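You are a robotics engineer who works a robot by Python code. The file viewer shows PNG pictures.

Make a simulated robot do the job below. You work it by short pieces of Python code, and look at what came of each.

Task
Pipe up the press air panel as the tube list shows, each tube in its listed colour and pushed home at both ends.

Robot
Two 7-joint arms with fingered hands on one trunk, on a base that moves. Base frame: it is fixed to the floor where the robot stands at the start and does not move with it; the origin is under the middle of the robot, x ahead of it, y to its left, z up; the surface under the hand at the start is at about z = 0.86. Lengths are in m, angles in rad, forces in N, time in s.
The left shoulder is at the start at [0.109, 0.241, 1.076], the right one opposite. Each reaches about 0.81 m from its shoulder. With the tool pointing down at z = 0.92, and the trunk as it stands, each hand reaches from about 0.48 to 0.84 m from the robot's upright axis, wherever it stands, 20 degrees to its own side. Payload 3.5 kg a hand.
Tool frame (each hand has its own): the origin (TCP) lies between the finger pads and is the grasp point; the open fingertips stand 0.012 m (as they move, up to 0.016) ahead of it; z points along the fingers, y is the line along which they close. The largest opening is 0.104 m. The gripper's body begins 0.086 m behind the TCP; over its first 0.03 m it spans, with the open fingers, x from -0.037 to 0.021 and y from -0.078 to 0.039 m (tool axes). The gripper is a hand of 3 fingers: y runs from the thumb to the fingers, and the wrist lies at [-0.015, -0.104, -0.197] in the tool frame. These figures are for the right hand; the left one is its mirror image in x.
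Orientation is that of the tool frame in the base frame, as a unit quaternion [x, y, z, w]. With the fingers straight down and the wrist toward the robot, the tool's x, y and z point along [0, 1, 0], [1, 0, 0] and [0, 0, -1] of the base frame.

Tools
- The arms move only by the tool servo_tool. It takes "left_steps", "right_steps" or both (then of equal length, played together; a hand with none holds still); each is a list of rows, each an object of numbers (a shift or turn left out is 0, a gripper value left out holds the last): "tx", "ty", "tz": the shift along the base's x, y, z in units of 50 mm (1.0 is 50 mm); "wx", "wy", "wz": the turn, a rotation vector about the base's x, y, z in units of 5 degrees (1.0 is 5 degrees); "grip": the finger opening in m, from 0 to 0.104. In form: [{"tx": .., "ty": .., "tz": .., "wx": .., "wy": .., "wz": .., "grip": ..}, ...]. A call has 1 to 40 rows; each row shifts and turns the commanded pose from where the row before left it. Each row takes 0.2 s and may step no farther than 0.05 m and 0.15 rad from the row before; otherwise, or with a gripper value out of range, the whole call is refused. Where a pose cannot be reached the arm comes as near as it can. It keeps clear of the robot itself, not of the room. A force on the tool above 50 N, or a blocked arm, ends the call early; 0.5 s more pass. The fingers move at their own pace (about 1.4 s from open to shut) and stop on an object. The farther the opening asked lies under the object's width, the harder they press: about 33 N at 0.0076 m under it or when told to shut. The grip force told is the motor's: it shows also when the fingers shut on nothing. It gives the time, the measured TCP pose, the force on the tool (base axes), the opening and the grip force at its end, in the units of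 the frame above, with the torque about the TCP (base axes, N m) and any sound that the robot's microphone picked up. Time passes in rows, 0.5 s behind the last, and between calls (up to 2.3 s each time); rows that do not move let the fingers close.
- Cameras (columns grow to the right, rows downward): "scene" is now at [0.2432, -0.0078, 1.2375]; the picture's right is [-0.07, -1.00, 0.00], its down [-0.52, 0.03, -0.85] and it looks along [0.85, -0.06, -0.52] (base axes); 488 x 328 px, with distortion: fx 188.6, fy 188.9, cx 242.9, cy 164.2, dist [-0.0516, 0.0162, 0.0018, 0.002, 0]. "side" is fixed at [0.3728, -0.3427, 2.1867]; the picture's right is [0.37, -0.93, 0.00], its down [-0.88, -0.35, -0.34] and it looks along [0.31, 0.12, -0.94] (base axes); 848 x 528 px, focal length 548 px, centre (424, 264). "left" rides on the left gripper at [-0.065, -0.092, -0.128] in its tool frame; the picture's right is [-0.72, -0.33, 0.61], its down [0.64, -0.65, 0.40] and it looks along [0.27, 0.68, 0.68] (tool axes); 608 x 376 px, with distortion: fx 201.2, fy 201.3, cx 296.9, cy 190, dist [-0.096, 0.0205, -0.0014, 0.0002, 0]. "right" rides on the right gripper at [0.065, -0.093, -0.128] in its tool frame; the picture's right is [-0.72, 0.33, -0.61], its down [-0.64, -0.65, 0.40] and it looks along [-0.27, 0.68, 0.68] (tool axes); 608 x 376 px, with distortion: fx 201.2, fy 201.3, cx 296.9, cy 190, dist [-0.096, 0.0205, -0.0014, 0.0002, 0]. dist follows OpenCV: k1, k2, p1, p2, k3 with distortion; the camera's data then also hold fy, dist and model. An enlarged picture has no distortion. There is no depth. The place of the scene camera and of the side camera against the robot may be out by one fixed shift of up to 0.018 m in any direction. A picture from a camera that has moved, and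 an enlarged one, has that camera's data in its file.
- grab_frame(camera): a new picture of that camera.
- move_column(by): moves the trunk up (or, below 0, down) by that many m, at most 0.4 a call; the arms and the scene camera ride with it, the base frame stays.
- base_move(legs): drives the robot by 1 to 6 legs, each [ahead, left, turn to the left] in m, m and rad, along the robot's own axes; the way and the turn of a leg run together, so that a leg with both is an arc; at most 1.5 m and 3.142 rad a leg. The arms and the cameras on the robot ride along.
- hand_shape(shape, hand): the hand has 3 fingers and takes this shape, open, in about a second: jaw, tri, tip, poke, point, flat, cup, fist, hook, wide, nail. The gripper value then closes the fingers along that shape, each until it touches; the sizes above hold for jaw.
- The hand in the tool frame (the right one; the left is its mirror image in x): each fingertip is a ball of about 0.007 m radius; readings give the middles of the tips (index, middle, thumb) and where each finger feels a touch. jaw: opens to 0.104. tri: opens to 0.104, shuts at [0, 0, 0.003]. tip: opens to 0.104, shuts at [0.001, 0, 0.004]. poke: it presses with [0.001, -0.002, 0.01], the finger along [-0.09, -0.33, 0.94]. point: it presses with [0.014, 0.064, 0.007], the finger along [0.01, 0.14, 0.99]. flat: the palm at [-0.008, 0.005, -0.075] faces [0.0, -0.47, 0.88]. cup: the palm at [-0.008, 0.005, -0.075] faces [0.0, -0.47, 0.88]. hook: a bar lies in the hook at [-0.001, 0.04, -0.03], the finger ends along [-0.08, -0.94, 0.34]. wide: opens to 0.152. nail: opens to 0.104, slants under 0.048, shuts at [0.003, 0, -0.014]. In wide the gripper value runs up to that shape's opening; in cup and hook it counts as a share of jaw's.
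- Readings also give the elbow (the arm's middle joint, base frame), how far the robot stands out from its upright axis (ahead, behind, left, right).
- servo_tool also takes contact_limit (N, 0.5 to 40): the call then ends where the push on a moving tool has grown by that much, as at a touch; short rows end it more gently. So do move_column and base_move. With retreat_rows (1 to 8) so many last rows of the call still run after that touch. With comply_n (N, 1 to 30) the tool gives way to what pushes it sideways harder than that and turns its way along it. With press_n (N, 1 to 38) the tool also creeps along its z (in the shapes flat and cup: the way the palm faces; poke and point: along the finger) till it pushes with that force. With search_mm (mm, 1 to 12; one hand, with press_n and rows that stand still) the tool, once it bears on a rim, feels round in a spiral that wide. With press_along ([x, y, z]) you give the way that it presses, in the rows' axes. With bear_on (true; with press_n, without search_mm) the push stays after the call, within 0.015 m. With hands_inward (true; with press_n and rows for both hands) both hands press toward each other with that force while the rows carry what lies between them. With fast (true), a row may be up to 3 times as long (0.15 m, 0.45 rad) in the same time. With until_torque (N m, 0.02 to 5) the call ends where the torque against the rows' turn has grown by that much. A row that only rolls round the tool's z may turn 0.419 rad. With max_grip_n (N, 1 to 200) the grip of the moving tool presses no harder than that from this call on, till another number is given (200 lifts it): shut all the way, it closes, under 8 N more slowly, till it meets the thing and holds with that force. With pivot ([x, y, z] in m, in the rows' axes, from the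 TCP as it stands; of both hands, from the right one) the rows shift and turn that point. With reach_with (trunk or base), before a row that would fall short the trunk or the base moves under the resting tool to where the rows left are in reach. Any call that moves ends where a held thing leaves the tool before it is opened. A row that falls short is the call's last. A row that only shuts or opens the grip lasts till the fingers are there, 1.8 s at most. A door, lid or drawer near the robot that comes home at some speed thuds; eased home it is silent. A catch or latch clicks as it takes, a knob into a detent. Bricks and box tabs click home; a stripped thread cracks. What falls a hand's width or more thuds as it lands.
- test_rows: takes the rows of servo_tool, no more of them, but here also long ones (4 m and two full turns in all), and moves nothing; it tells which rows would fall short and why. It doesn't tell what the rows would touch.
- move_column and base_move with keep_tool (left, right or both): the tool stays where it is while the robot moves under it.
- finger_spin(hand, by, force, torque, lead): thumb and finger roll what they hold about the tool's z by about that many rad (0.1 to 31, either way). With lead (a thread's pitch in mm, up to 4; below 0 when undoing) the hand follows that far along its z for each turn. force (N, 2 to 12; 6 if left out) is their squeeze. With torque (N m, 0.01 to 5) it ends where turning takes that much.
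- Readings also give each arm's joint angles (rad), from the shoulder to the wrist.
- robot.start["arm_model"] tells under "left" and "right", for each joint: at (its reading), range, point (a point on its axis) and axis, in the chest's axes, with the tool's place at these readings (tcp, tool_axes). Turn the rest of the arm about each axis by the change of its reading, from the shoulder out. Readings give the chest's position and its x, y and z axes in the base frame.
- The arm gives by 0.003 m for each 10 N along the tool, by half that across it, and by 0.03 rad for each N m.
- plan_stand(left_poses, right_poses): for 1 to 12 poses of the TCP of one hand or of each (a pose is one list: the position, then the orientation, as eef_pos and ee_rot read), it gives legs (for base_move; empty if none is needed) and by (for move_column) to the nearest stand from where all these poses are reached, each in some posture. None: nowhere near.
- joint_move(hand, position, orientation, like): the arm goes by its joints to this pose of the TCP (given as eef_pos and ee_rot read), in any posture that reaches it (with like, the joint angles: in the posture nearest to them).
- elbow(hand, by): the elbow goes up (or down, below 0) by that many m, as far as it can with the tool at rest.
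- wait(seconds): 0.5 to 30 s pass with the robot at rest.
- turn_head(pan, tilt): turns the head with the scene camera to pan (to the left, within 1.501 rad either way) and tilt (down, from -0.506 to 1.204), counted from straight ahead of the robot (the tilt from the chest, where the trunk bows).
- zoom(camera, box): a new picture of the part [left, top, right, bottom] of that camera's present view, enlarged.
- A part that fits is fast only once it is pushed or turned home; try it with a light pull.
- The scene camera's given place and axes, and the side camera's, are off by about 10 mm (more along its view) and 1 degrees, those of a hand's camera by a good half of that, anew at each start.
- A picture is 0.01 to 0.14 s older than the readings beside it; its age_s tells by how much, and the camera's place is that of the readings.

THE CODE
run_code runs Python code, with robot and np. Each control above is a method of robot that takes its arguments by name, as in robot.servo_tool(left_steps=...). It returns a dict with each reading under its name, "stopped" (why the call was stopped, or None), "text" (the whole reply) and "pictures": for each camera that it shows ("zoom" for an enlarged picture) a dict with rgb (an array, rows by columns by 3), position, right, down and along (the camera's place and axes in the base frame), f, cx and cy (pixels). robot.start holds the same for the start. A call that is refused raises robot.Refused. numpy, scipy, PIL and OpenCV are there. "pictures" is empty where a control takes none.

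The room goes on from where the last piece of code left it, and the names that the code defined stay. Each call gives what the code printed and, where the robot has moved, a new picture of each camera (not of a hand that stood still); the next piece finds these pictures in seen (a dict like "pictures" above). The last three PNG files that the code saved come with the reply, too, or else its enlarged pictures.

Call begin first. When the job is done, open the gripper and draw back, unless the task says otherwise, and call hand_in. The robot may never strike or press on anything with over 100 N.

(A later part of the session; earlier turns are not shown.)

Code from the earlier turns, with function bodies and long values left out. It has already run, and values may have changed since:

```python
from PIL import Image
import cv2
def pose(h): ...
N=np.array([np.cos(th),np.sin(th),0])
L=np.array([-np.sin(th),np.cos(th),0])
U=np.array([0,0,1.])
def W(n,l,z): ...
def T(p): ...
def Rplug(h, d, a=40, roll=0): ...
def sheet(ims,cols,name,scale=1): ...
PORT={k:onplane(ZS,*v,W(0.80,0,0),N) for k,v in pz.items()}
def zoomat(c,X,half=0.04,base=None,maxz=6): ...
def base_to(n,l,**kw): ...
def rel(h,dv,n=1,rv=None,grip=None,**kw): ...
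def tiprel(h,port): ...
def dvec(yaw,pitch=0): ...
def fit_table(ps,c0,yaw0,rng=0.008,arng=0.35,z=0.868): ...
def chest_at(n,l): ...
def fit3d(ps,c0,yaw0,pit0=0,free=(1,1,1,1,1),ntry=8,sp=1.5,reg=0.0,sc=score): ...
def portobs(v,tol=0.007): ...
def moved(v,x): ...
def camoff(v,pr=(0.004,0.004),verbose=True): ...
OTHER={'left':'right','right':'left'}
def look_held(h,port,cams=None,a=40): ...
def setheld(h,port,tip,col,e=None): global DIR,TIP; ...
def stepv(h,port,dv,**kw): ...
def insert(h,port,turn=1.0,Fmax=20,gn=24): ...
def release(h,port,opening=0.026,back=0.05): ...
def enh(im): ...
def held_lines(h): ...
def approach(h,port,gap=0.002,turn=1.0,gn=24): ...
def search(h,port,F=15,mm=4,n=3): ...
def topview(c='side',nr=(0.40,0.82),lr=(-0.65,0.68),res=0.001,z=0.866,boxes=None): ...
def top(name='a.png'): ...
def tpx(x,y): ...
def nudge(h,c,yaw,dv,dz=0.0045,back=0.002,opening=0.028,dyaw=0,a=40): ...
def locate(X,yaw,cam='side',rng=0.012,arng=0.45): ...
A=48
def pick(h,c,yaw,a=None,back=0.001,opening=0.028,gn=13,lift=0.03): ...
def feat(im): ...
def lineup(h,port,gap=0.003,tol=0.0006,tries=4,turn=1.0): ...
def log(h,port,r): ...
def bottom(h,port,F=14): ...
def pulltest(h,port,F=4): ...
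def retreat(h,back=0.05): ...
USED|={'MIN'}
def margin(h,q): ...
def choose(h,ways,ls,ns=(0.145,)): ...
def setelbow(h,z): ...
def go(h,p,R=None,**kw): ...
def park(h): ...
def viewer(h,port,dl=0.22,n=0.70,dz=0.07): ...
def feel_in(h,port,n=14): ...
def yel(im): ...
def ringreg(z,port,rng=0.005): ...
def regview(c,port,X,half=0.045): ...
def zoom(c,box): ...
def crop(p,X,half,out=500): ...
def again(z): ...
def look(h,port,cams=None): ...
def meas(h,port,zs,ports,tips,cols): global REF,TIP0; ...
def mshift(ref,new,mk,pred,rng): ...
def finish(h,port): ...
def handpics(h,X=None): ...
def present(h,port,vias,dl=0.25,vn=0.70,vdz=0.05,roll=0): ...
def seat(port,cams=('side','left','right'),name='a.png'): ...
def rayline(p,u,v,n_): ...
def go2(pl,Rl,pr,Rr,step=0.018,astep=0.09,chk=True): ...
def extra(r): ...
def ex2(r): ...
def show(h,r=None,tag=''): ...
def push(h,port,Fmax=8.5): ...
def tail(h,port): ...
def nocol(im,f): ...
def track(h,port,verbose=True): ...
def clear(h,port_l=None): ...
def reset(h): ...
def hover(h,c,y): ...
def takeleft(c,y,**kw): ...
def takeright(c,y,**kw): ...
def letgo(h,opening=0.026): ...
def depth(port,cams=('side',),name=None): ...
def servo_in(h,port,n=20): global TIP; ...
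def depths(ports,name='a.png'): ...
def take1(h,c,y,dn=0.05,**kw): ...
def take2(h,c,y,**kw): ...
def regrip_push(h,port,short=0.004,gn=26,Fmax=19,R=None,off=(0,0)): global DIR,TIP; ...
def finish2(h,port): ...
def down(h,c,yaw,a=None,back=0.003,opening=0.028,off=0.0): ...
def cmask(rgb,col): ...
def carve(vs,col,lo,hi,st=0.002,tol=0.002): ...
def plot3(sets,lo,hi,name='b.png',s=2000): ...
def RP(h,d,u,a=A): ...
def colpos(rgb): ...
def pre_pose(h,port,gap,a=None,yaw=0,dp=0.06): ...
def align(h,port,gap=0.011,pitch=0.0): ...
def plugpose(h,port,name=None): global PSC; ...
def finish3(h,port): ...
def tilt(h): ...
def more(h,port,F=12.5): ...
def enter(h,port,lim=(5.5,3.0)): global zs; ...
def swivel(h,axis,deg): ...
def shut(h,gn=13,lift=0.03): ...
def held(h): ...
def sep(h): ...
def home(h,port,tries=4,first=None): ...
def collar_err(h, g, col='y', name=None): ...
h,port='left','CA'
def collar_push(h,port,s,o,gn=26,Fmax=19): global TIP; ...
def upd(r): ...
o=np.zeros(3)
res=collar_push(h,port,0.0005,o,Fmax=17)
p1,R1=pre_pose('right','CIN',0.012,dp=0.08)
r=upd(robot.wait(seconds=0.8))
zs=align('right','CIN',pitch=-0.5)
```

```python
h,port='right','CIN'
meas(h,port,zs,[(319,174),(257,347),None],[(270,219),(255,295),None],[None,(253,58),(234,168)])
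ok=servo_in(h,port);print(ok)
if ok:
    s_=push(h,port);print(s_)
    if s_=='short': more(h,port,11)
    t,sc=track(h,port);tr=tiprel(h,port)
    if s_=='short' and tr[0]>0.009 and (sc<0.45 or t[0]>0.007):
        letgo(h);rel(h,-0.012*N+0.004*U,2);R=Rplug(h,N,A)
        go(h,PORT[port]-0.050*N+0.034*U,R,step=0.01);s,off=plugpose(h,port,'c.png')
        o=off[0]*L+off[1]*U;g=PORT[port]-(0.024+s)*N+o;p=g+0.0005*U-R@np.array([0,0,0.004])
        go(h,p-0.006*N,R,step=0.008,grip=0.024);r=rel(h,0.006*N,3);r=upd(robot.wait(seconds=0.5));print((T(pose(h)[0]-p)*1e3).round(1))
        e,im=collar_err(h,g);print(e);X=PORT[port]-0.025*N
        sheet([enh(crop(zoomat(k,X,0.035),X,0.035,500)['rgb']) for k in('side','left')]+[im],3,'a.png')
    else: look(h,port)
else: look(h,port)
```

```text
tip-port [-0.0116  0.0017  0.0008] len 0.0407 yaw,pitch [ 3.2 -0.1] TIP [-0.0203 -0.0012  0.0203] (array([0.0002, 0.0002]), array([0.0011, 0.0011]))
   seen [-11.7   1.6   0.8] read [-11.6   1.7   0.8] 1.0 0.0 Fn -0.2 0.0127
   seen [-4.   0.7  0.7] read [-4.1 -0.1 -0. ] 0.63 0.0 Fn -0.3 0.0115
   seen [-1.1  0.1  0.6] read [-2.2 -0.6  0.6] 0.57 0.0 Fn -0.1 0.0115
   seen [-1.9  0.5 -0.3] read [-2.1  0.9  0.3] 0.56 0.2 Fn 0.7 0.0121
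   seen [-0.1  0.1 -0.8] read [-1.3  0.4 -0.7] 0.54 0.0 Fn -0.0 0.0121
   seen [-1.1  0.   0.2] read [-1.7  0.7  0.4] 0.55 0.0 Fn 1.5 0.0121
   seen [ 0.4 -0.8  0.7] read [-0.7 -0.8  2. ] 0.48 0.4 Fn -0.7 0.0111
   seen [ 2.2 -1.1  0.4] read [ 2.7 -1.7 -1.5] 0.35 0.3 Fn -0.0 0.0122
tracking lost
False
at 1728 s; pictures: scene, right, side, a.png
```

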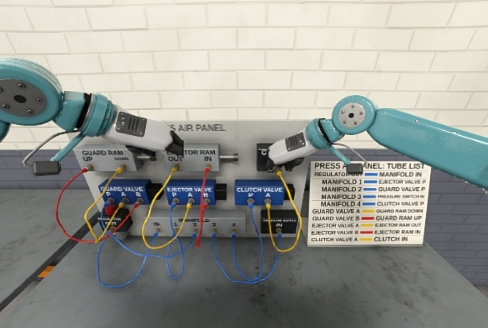

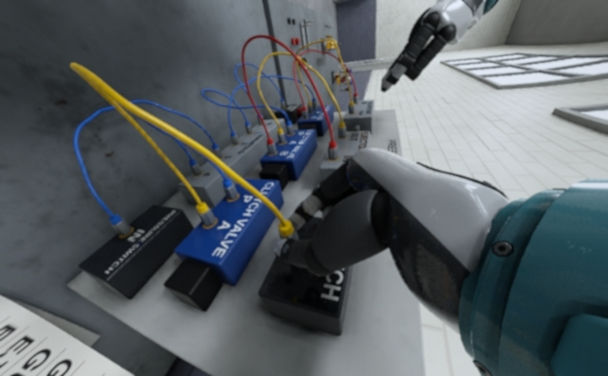

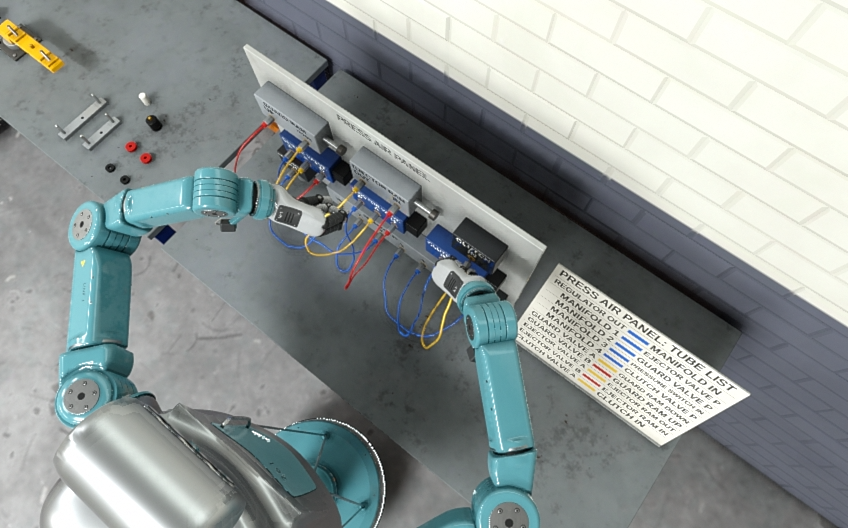

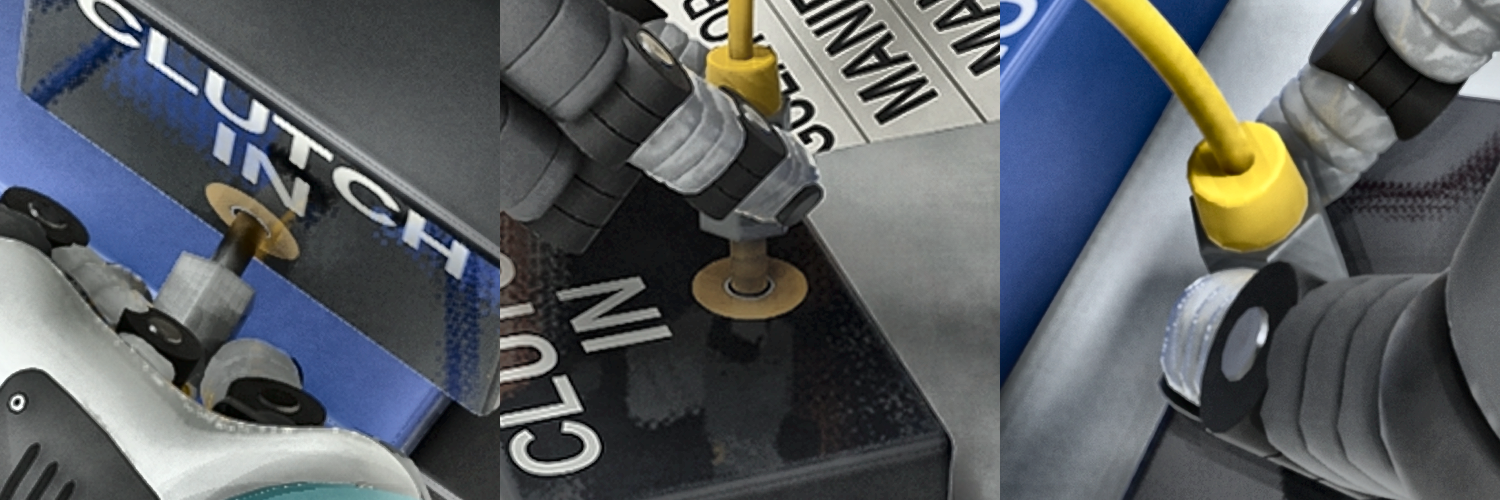

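```python
rel(h,0.002*N,1);s_=push(h,port);print(s_)
if s_=='short': more(h,port,11)
_=look(h,port)
```

```text
[5.3 0.  1.4] [-4.   0.1  0.1] 0.0137 14.8  
   [9.1 0.2 1.1] [-6.5  1.1  0.2] 0.0134 15.0  
   [10.2  0.3  1.3] [-8.   1.5 -0.1] 0.0134 15.1  
   [10.4  1.   2.3] [-10.    0.5  -0.7] 0.0135 15.3  
short
   [10.6  0.8  2.1] [-11.6   0.6   0. ] 0.0135 15.0
at 1731 s; pictures: scene, right, side, a.png
```

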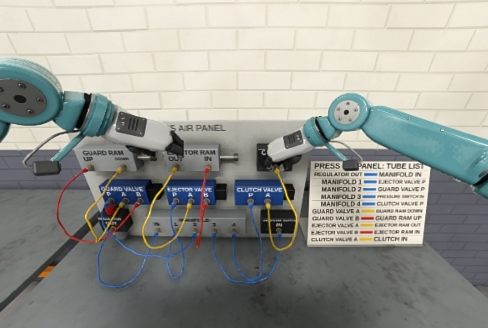

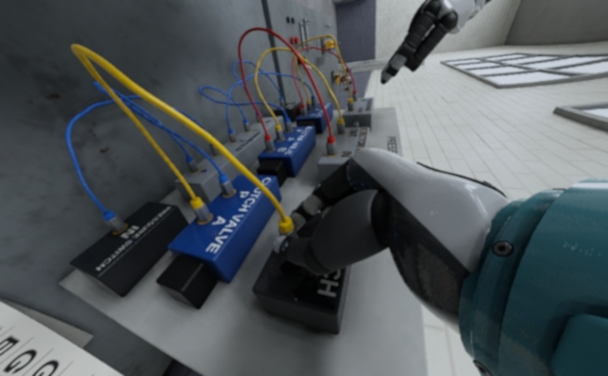

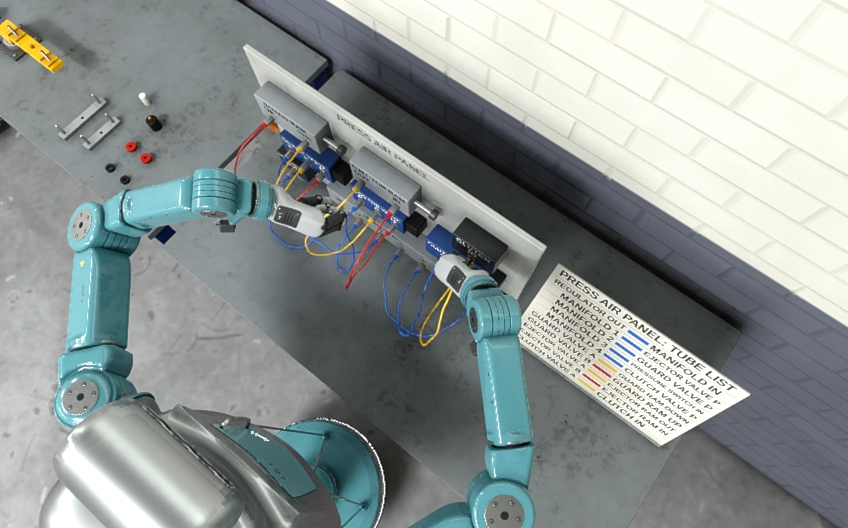

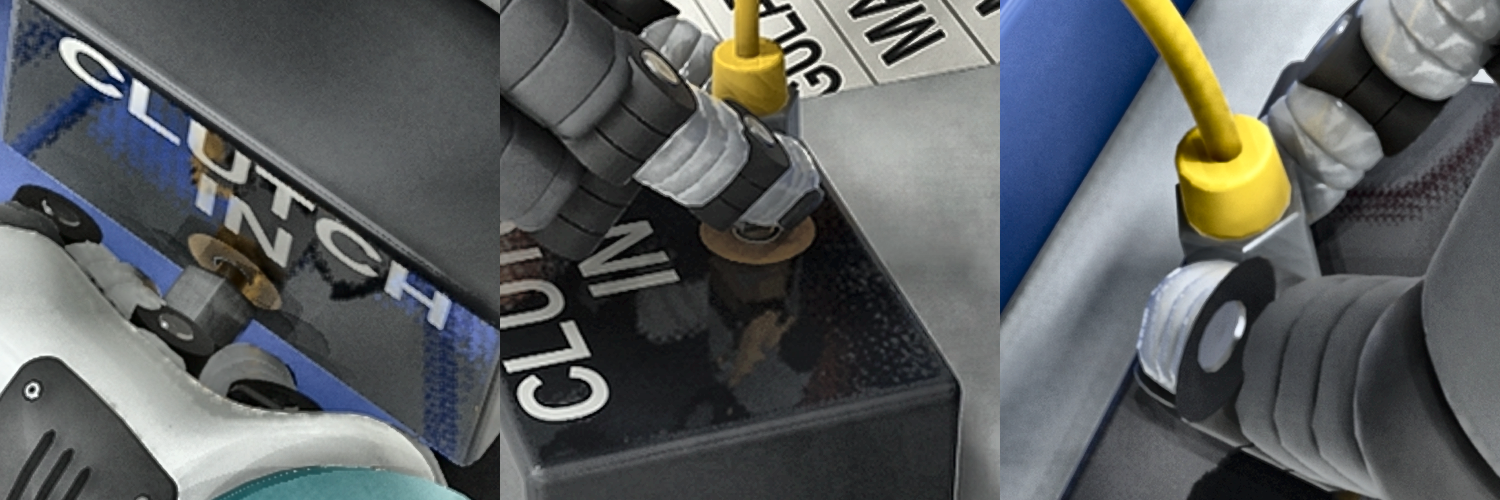

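```python
def set_at_collar(h,port):
    global s,o,g,R
    R=Rplug(h,N,A)
    go(h,PORT[port]-0.050*N+0.034*U,R,step=0.01);s,off=plugpose(h,port,'c.png');s=max(s,0.0005)
    o=off[0]*L+off[1]*U;g=PORT[port]-(0.024+s)*N+o;p=g+0.0005*U-R@np.array([0,0,0.004])
    go(h,p-0.006*N,R,step=0.008,grip=0.024);r=rel(h,0.006*N,3);r=upd(robot.wait(seconds=0.5));print((T(pose(h)[0]-p)*1e3).round(1))
    e,im=collar_err(h,g);print(e);X=PORT[port]-0.025*N
    sheet([enh(crop(zoomat(k,X,0.035),X,0.035,500)['rgb']) for k in('side',OTHER[h])]+[im],3,'a.png')
letgo(h);rel(h,-0.012*N+0.004*U,2);set_at_collar(h,port)
```

```text
open right T [ 0.7803 -0.076   1.1853] F [-0.1  0.2 -0.8] w 0.0266 gf 0.0   
   short 5.3 yaw 1.3 pitch -1.8 collar off [-0.7  1. ] [0.78, 0.73, 0.76]
[ 0.7 -0.7 -0. ]
[-0.0007  0.      0.0011]
at 1738 s; pictures: scene, right, side, c.png, a.png
```

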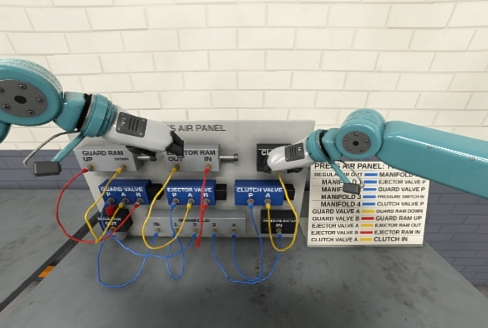

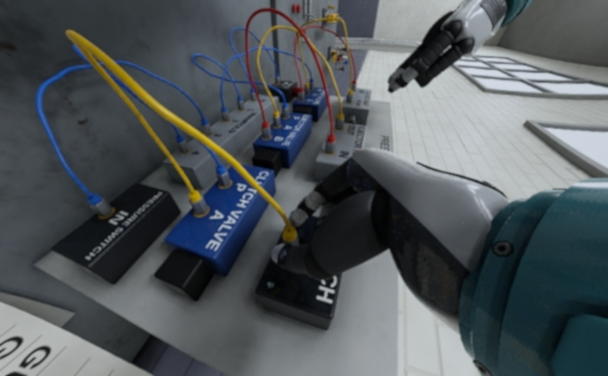

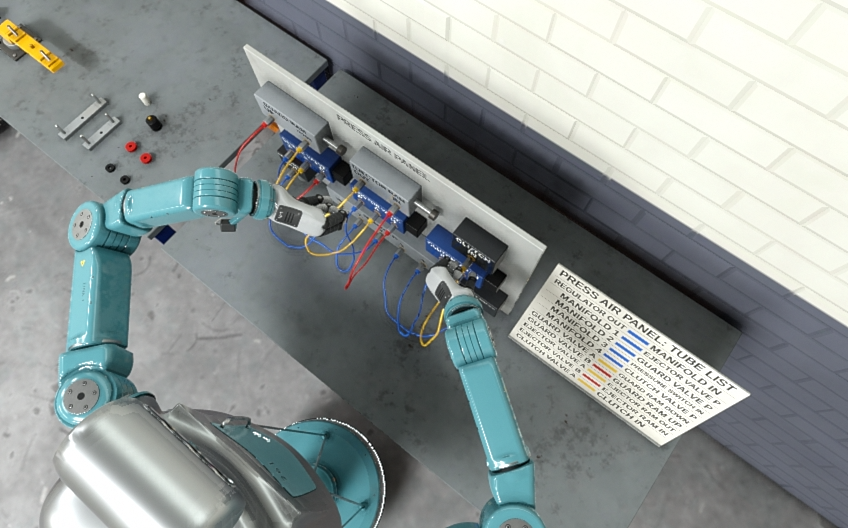

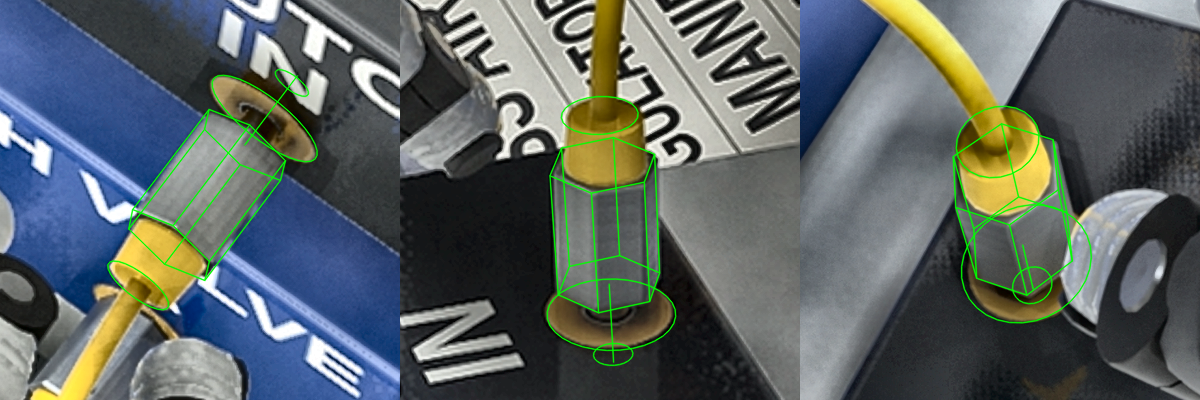

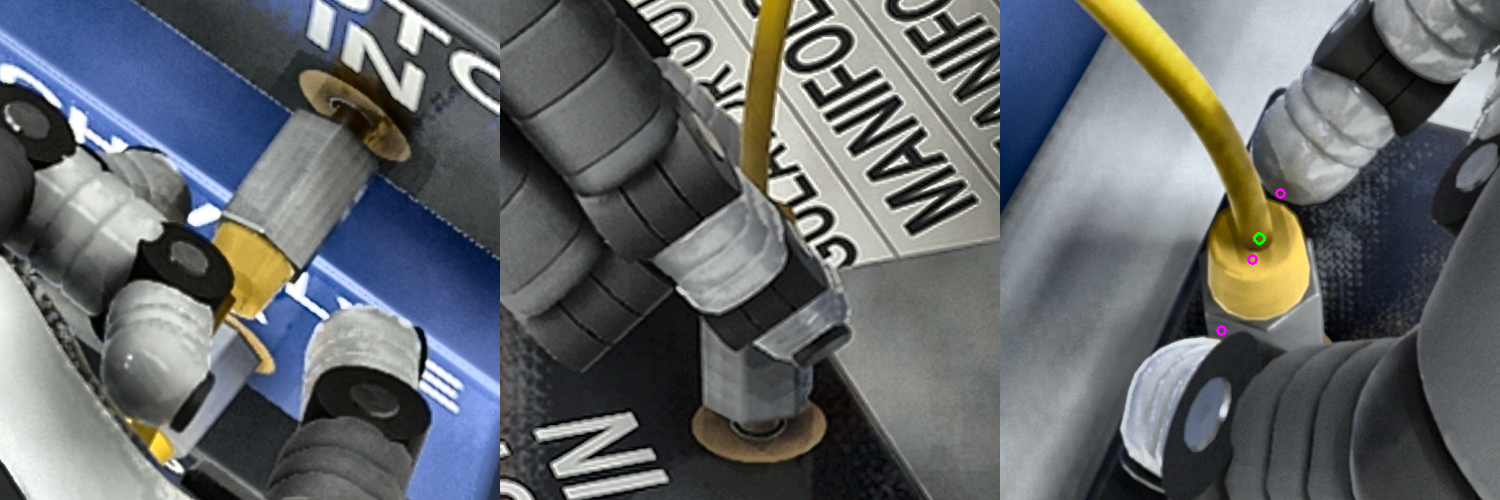

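```python
res=collar_push(h,port,s,o);print(res)
if res[0]=='snap':
    bottom(h,port);letgo(h);rel(h,-0.008*N+0.004*U,2);go(h,PORT[port]-0.055*N+0.04*U,R,step=0.01);plugpose(h,port,'c.png')
    go(h,PORT[port]-0.030*N+0.008*U,R,step=0.01,grip=0.026)
    pulltest(h,port,F=6);retreat(h);USED.add(port);plugpose(h,port,'b.png')
else: letgo(h)
depths(['CIN','CA','CP'],'a.png')
```

```text
shut right T [ 0.7676 -0.0753  1.1851] F [-0.2  1.1  0.5] w 0.0094 gf 6.7   
   sep 0.0224 dz 0.0
level right T [ 0.7683 -0.0754  1.1844] F [-0.8  0.7 -0.1] w 0.0082 gf 11.6   
   [ 8.5  0.2 -0.1] [-3.2  0.4  1. ] 0.0076 20.8  
   [9.1 1.4 0.9] [-5.9 -0.3  0.2] 0.007 26.1  
   [10.4  1.8  0. ] [-9.5 -0.5  0.2] 0.007 26.0  
   [10.6  1.8 -0.3] [-9.6 -0.2 -0.2] 0.0071 26.5  
   [11.3  1.   0.4] [-11.7   0.9  -0.7] 0.0071 25.9  
   >> heard: snap
   [13.7  0.4  0.5] [-11.1  -0.    1.5] 0.0071 26.2  ['heard: snap']
('snap', 0)
   [13.9  0.5  0.5] [-12.7  -0.5   0.9] 0.0071 26.2  
   [14.   0.6  1. ] [-12.7  -0.4   0.7] 0.0071 26.4  
   [16.5  2.6  1.4] [-18.1  -1.    1.2] 0.0071 25.9  
open right T [ 0.7733 -0.0765  1.1841] F [0.3 0.3 0.4] w 0.0286 gf 0.1   
   short 0.3 yaw -0.3 pitch -0.3 collar off [0.1 0.2] [0.74, 0.76, 0.78]
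   pull [(-0.5, 3.2), (-1.0, 5.0), (-1.5, 7.5)]  
back right T [ 0.7456 -0.0747  1.2276] F [0.1 0.9 0.4] w 0.0282 gf 0.1   
   short 0.5 yaw -0.2 pitch -0.8 collar off [0.1 0.4] [0.76, 0.74, 0.79]
CIN 0.25 0.75 | CA 0.25 0.56 | CP -1.75 0.19 |
at 1759 s; pictures: scene, right, side, c.png, b.png, a.png
```

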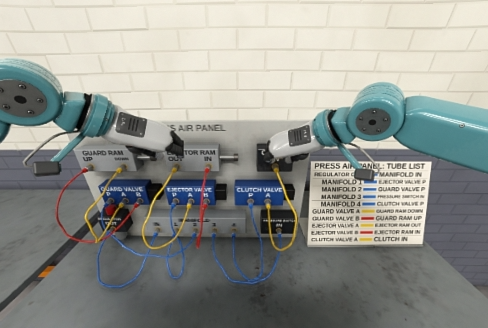

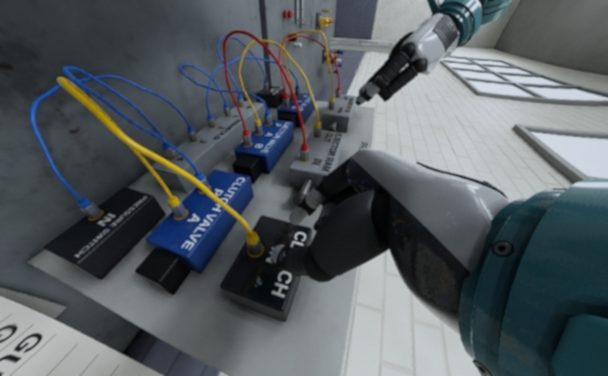

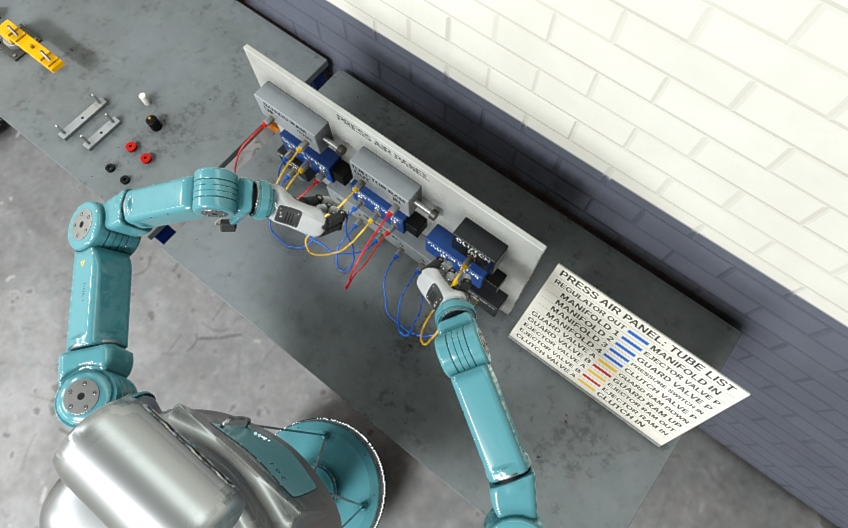

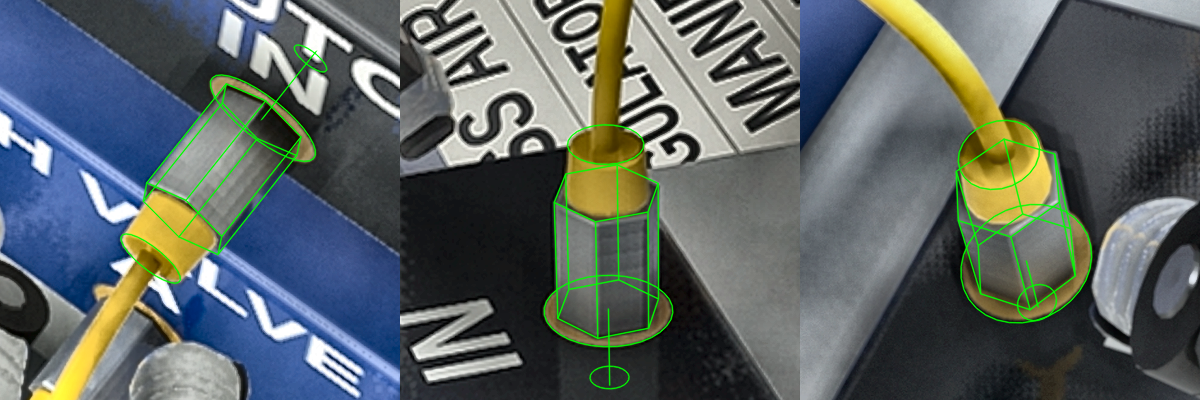

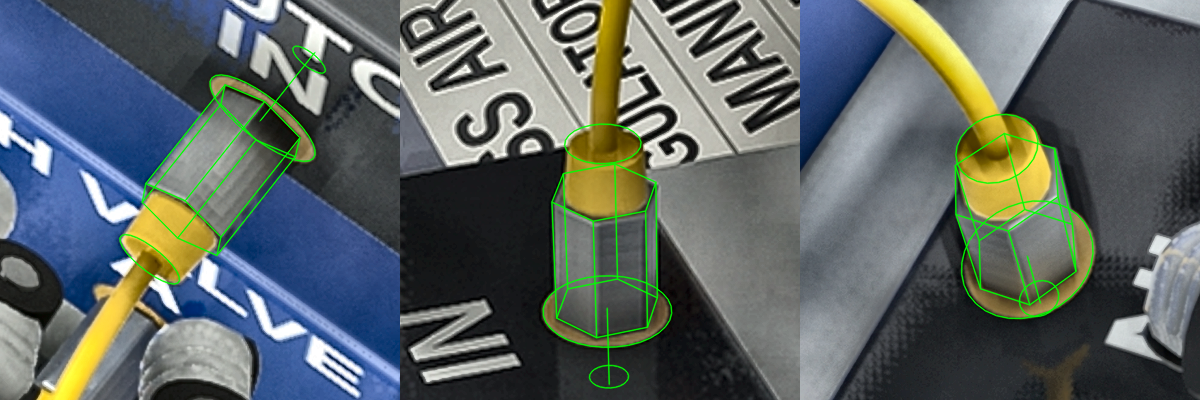

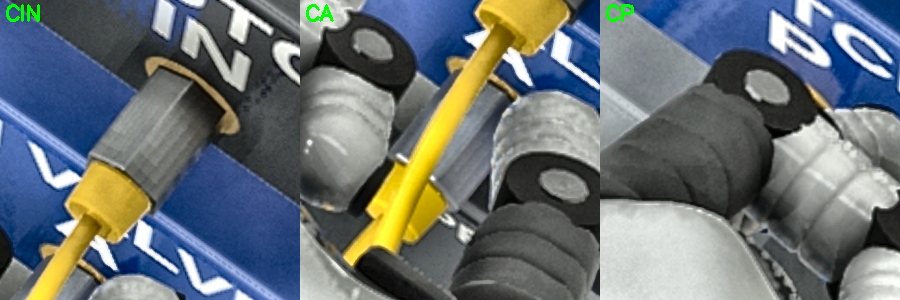

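```python
go('right',W(0.70,-0.16,1.25),Rplug('right',N,A),step=0.02)
go('right',W(0.72,-0.19,1.12),Rplug('right',N,A),step=0.02)
go('right',W(0.745,-0.17,1.085),Rplug('right',N,A),step=0.012)
upd(robot.wait(seconds=1))
for k in ('CA','CP','CIN'): print(k);plugpose('right',k,k+'.png')
depths(['CIN','CA','CP'],'a.png')
sheet([np.array(Image.open(k+'.png').convert('RGB')) for k in ('CA','CP','CIN')],1,'b.png')
```

```text
CA
   short 0.4 yaw -0.9 pitch 0.2 collar off [ 0.4 -0.1] [0.64, 0.66, 0.61]
CP
   short 0.7 yaw -0.3 pitch -1.7 collar off [0.1 0.8] [0.61, 0.56, 0.57]
CIN
   short 0.6 yaw -0.3 pitch -0.3 collar off [0.1 0.1] [0.8, 0.75, 0.17]
CIN 0.25 0.79 | CA 0.0 0.64 | CP -0.25 0.6 |
at 1764 s; pictures: scene, right, side, CIN.png, a.png, b.png
```

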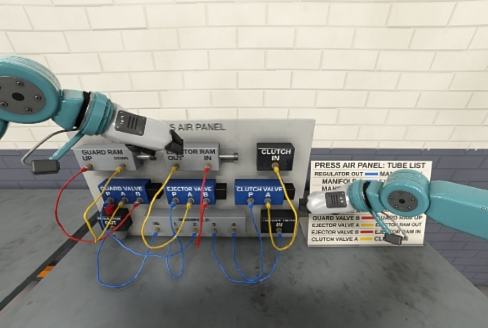

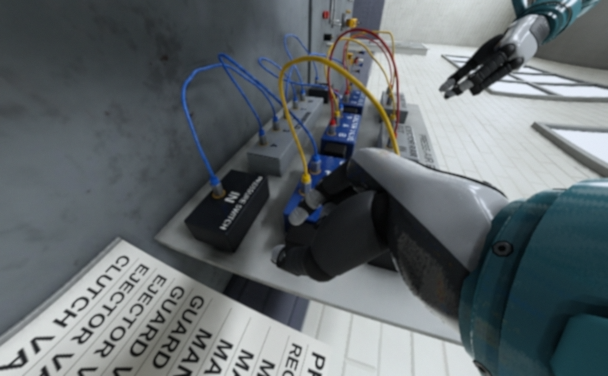

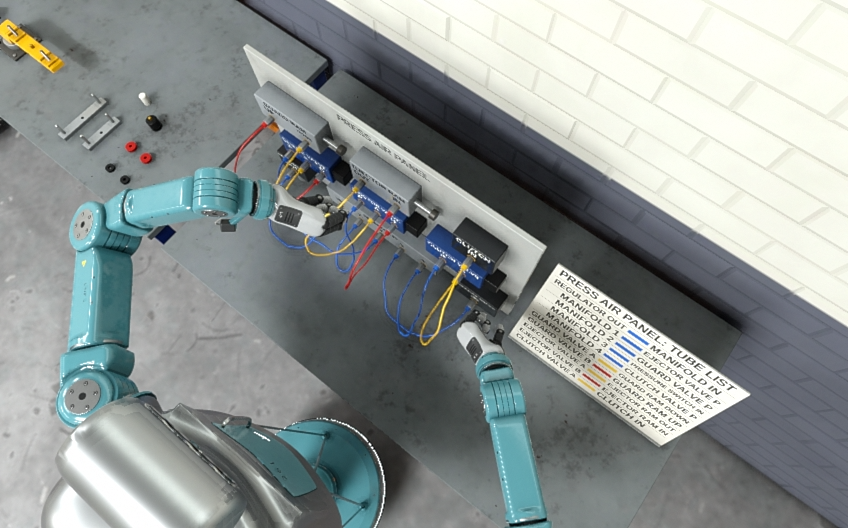

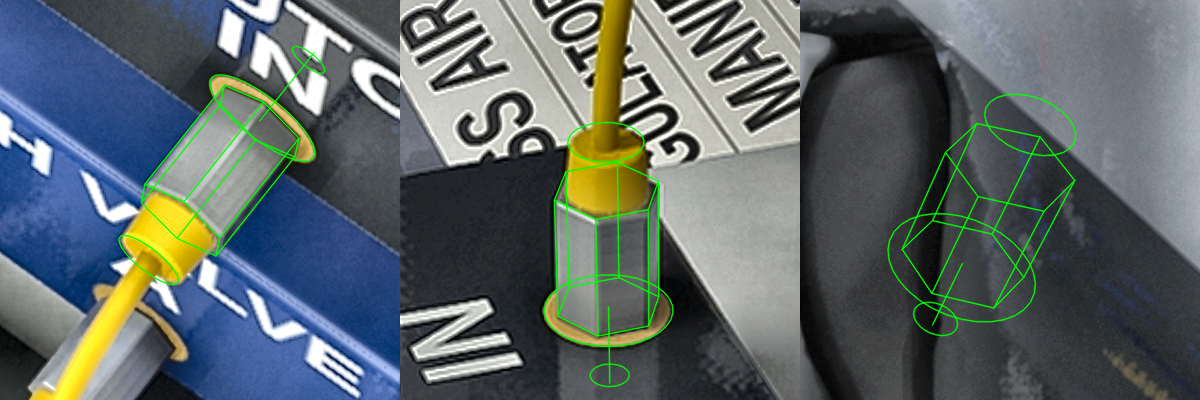

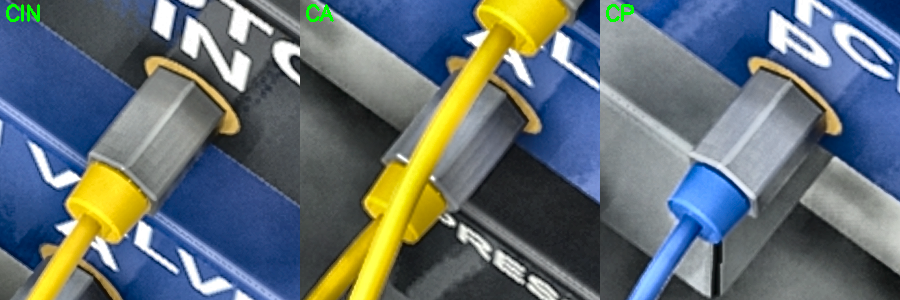

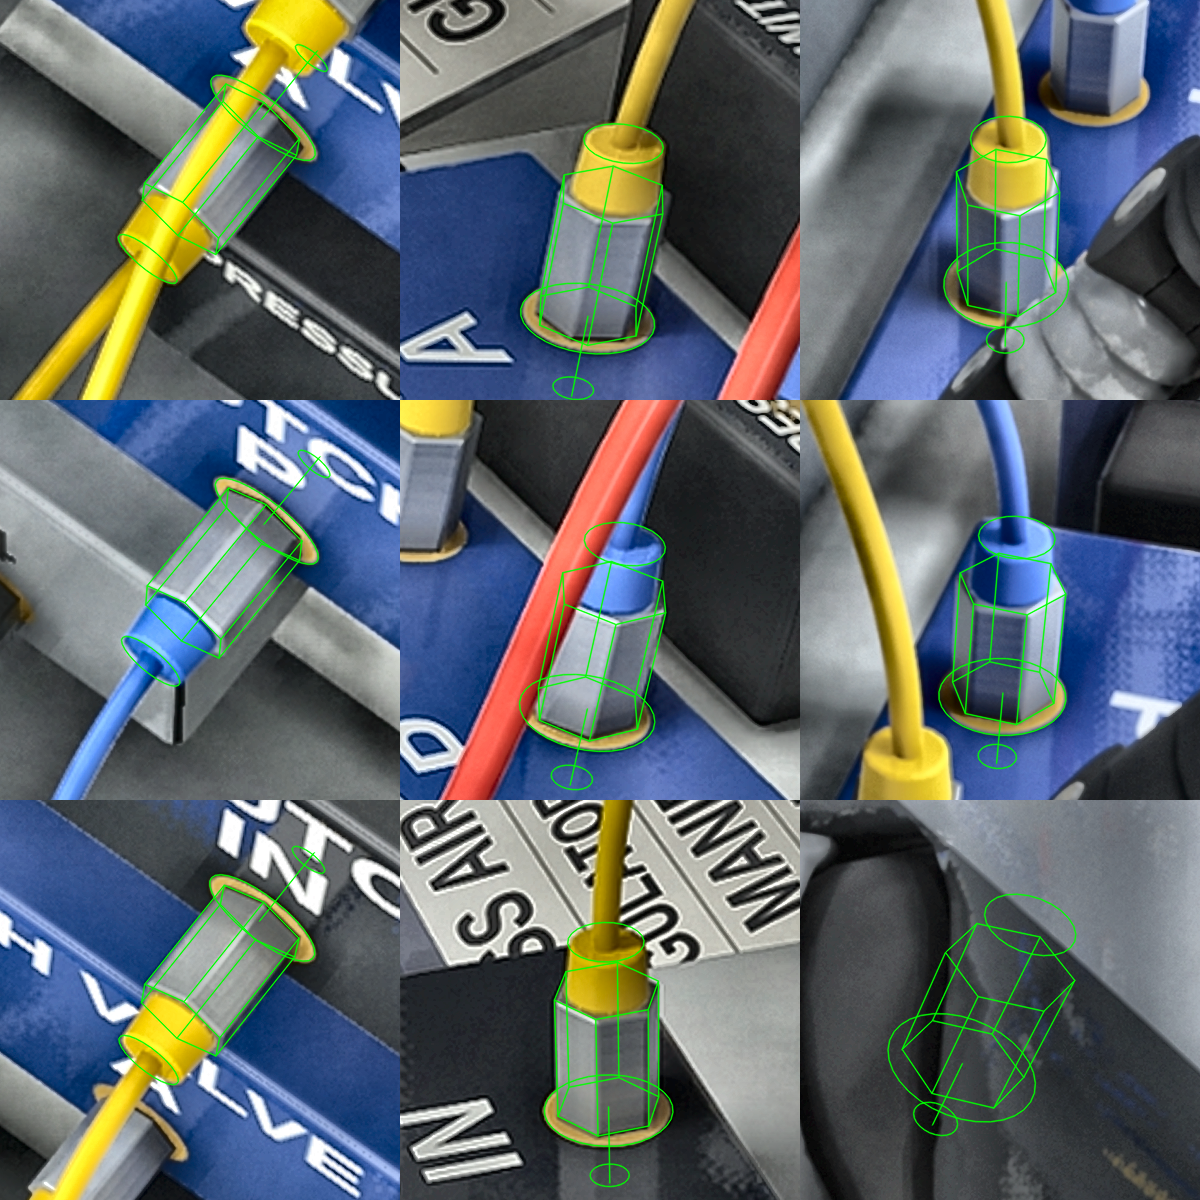

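```python
go('right',W(0.66,-0.24,1.13),Rplug('right',N,A),step=0.02)
go('left',W(0.62,0.22,1.28),Rplug('left',N,A),step=0.02)
base_to(0.03,0.05)
clear('left');clear('right')
base_to(0.03,0.16)
upd(robot.servo_tool(left_steps=[{'grip':0.08}],right_steps=[{'grip':0.08}]));upd(robot.wait(seconds=3))
print(list(PORT))
depths(['REG','MIN','M1','EP','M2','GP','M3','PS','M4','CP','GA','GDN','GB','GUP','EA','EOUT','EB','EIN','CA','CIN'],'a.png')
X=W(0.78,0.20,1.03);X2=W(0.83,-0.42,0.99)
z1=zoomat('scene',W(0.76,0.36,1.03),0.20);z2=zoomat('scene',W(0.76,0.05,1.03),0.20)
sheet([cv2.resize(z['rgb'],None,fx=1.7,fy=1.7,interpolation=cv2.INTER_CUBIC) for z in (z1,z2)],2,'b.png')
Image.fromarray(zoomat('side',X2,0.22)['rgb']).save('c.png')
```

```text
base (array([0.0286, 0.0494]), 0.007000000000000006) None []
base (array([0.0281, 0.161 ]), -0.0030000000000000027) None []
['GUP', 'GDN', 'EOUT', 'EIN', 'CIN', 'GP', 'GA', 'GB', 'EP', 'EA', 'EB', 'CP', 'CA', 'REG', 'MIN', 'M1', 'M2', 'M3', 'M4', 'PS']
REG 0.0 0.76 | MIN -1.25 0.61 | M1 -0.25 0.74 | EP -0.5 0.66 | M2 -0.75 0.77 | GP 0.0 0.72 | M3 -0.5 0.68 | PS 0.0 0.72 | M4 -0.5 0.7 | CP -0.25 0.58 | GA 0.0 0.76 | GDN 0.0 0.73 | GB -0.25 0.74 | GUP -0.5 0.79 | EA -0.25 0.67 | EOUT -0.5 0.79 | EB -0.25 0.74 | EIN 0.0 0.8 | CA 0.0 0.64 | CIN 0.25 0.8 |
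at 1783 s; pictures: scene, right, left, side, a.png, b.png, c.png
```

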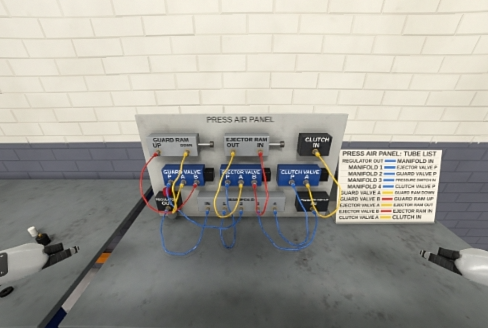

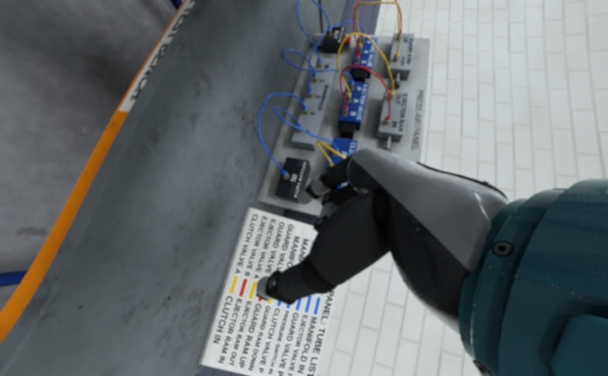

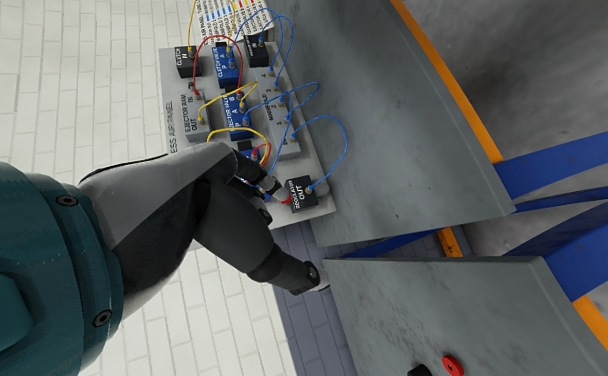

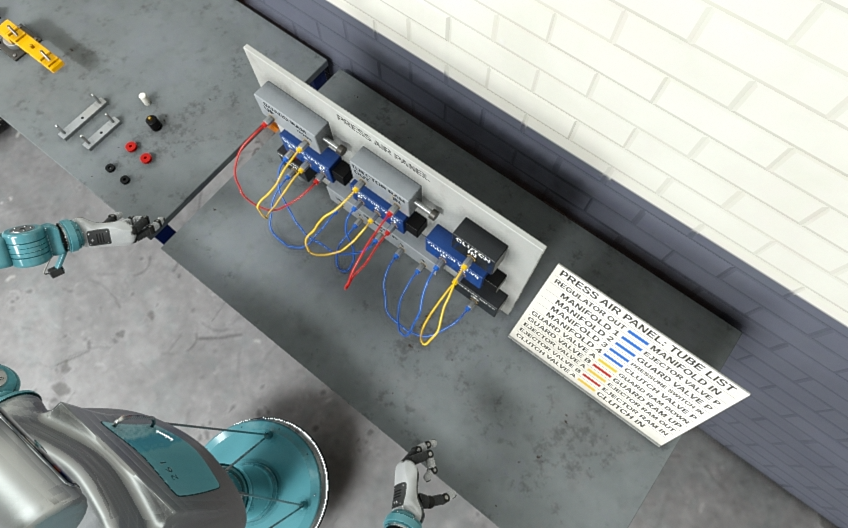

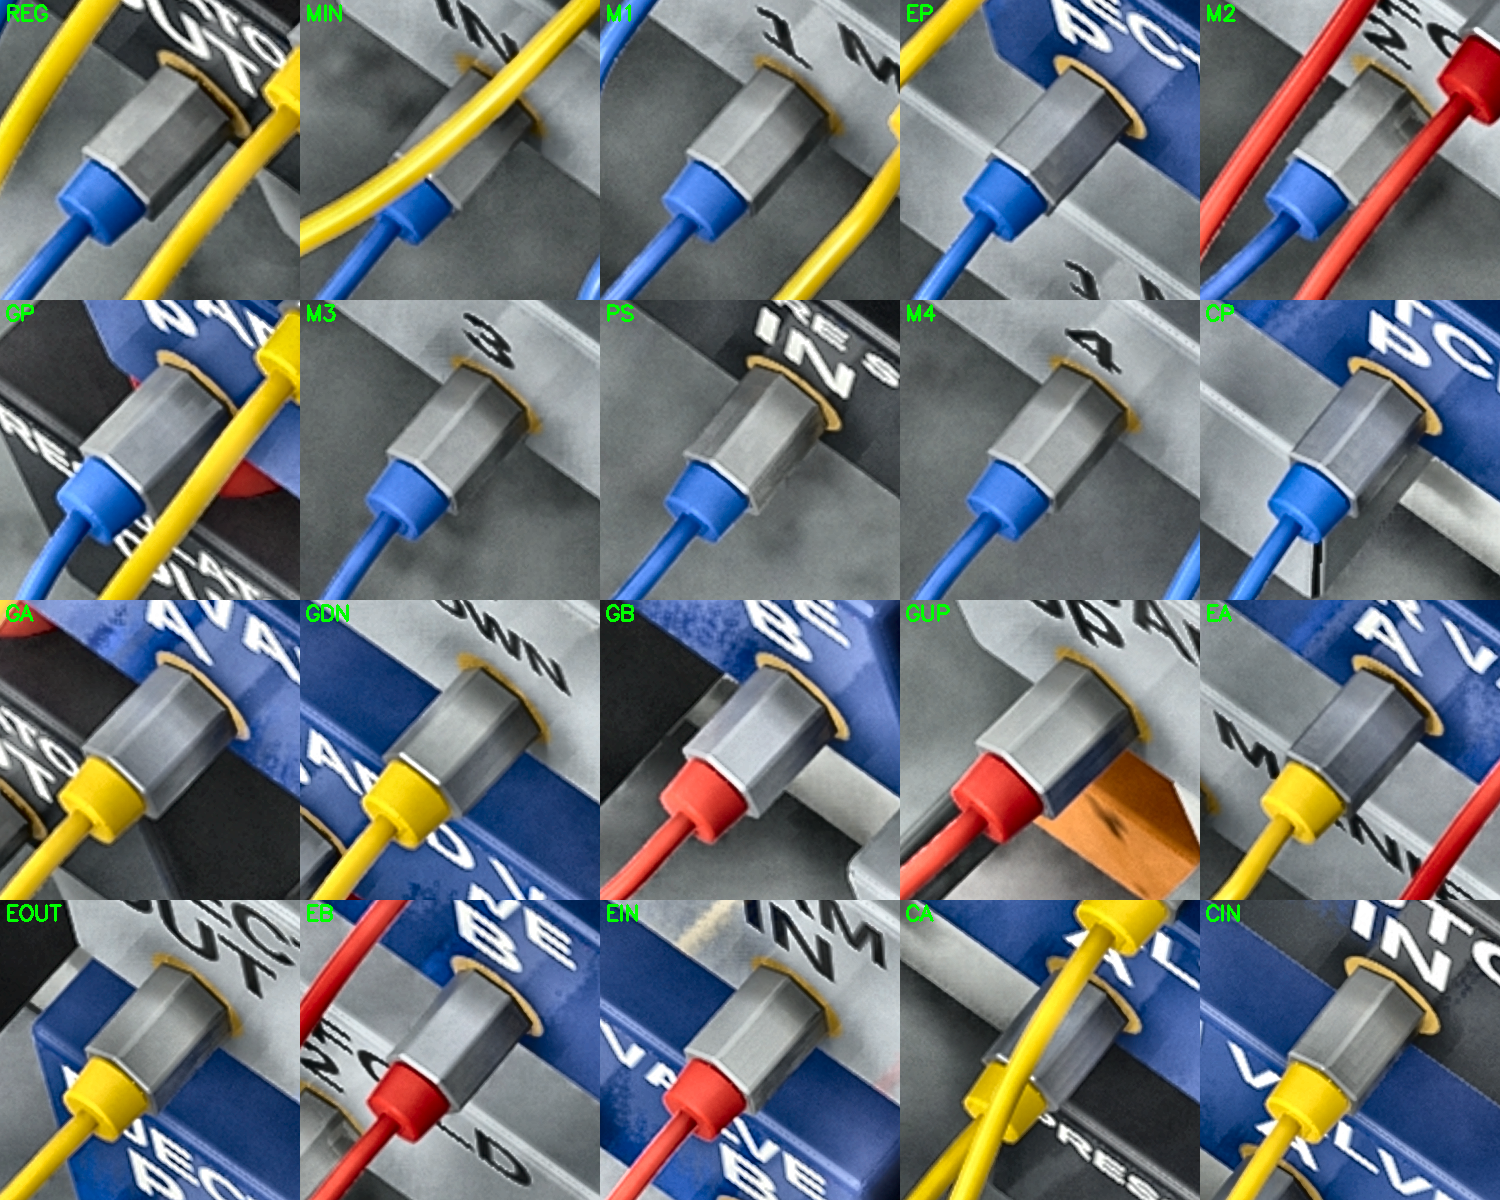

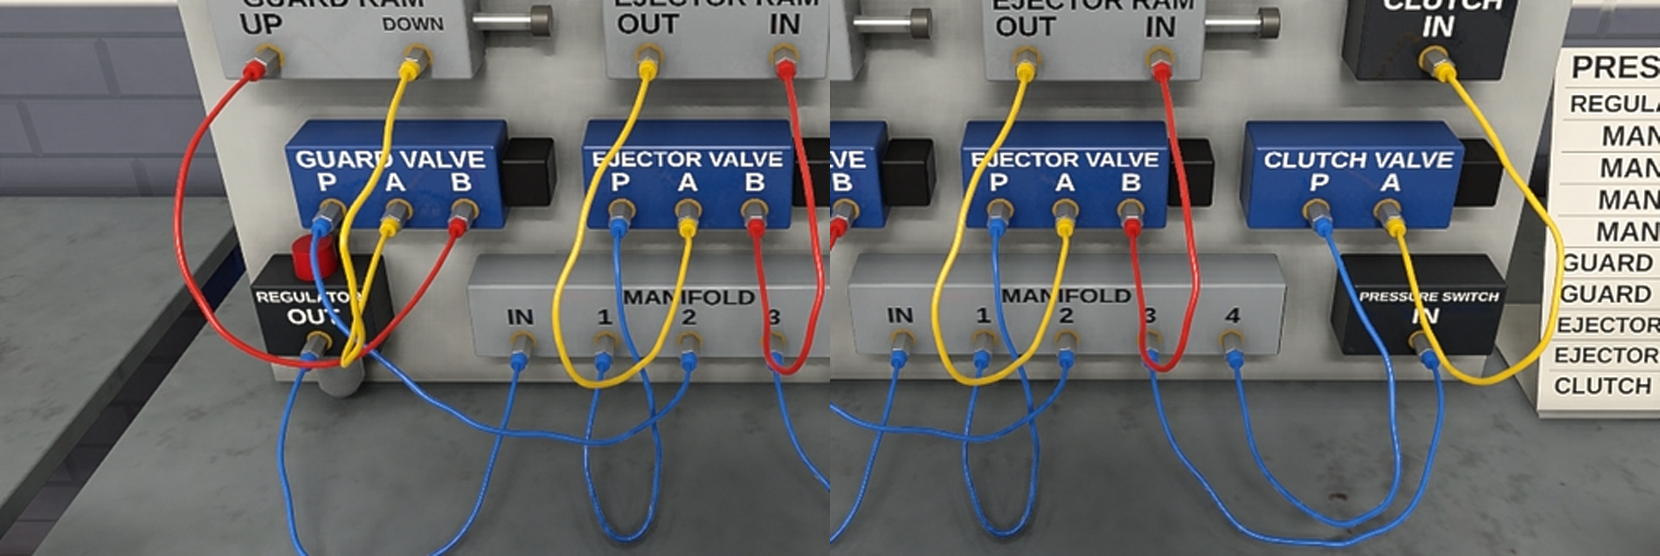

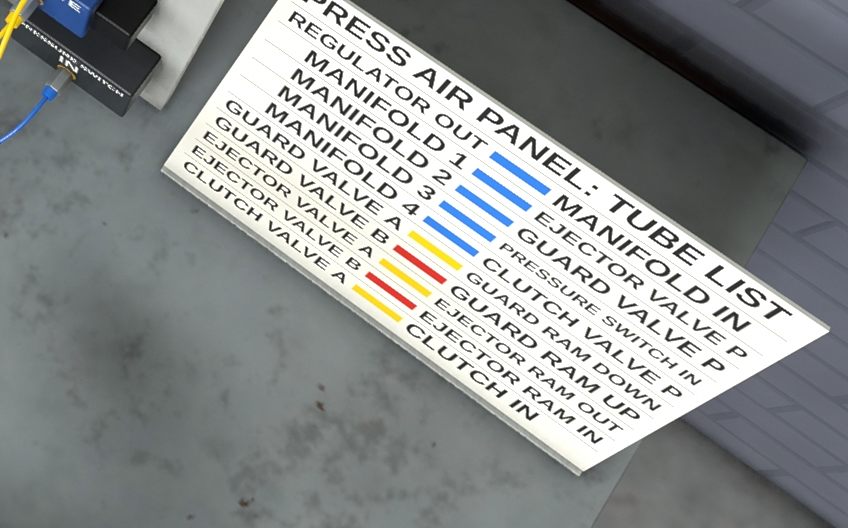

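Request:
hand_in()

```text
Handed in.
```

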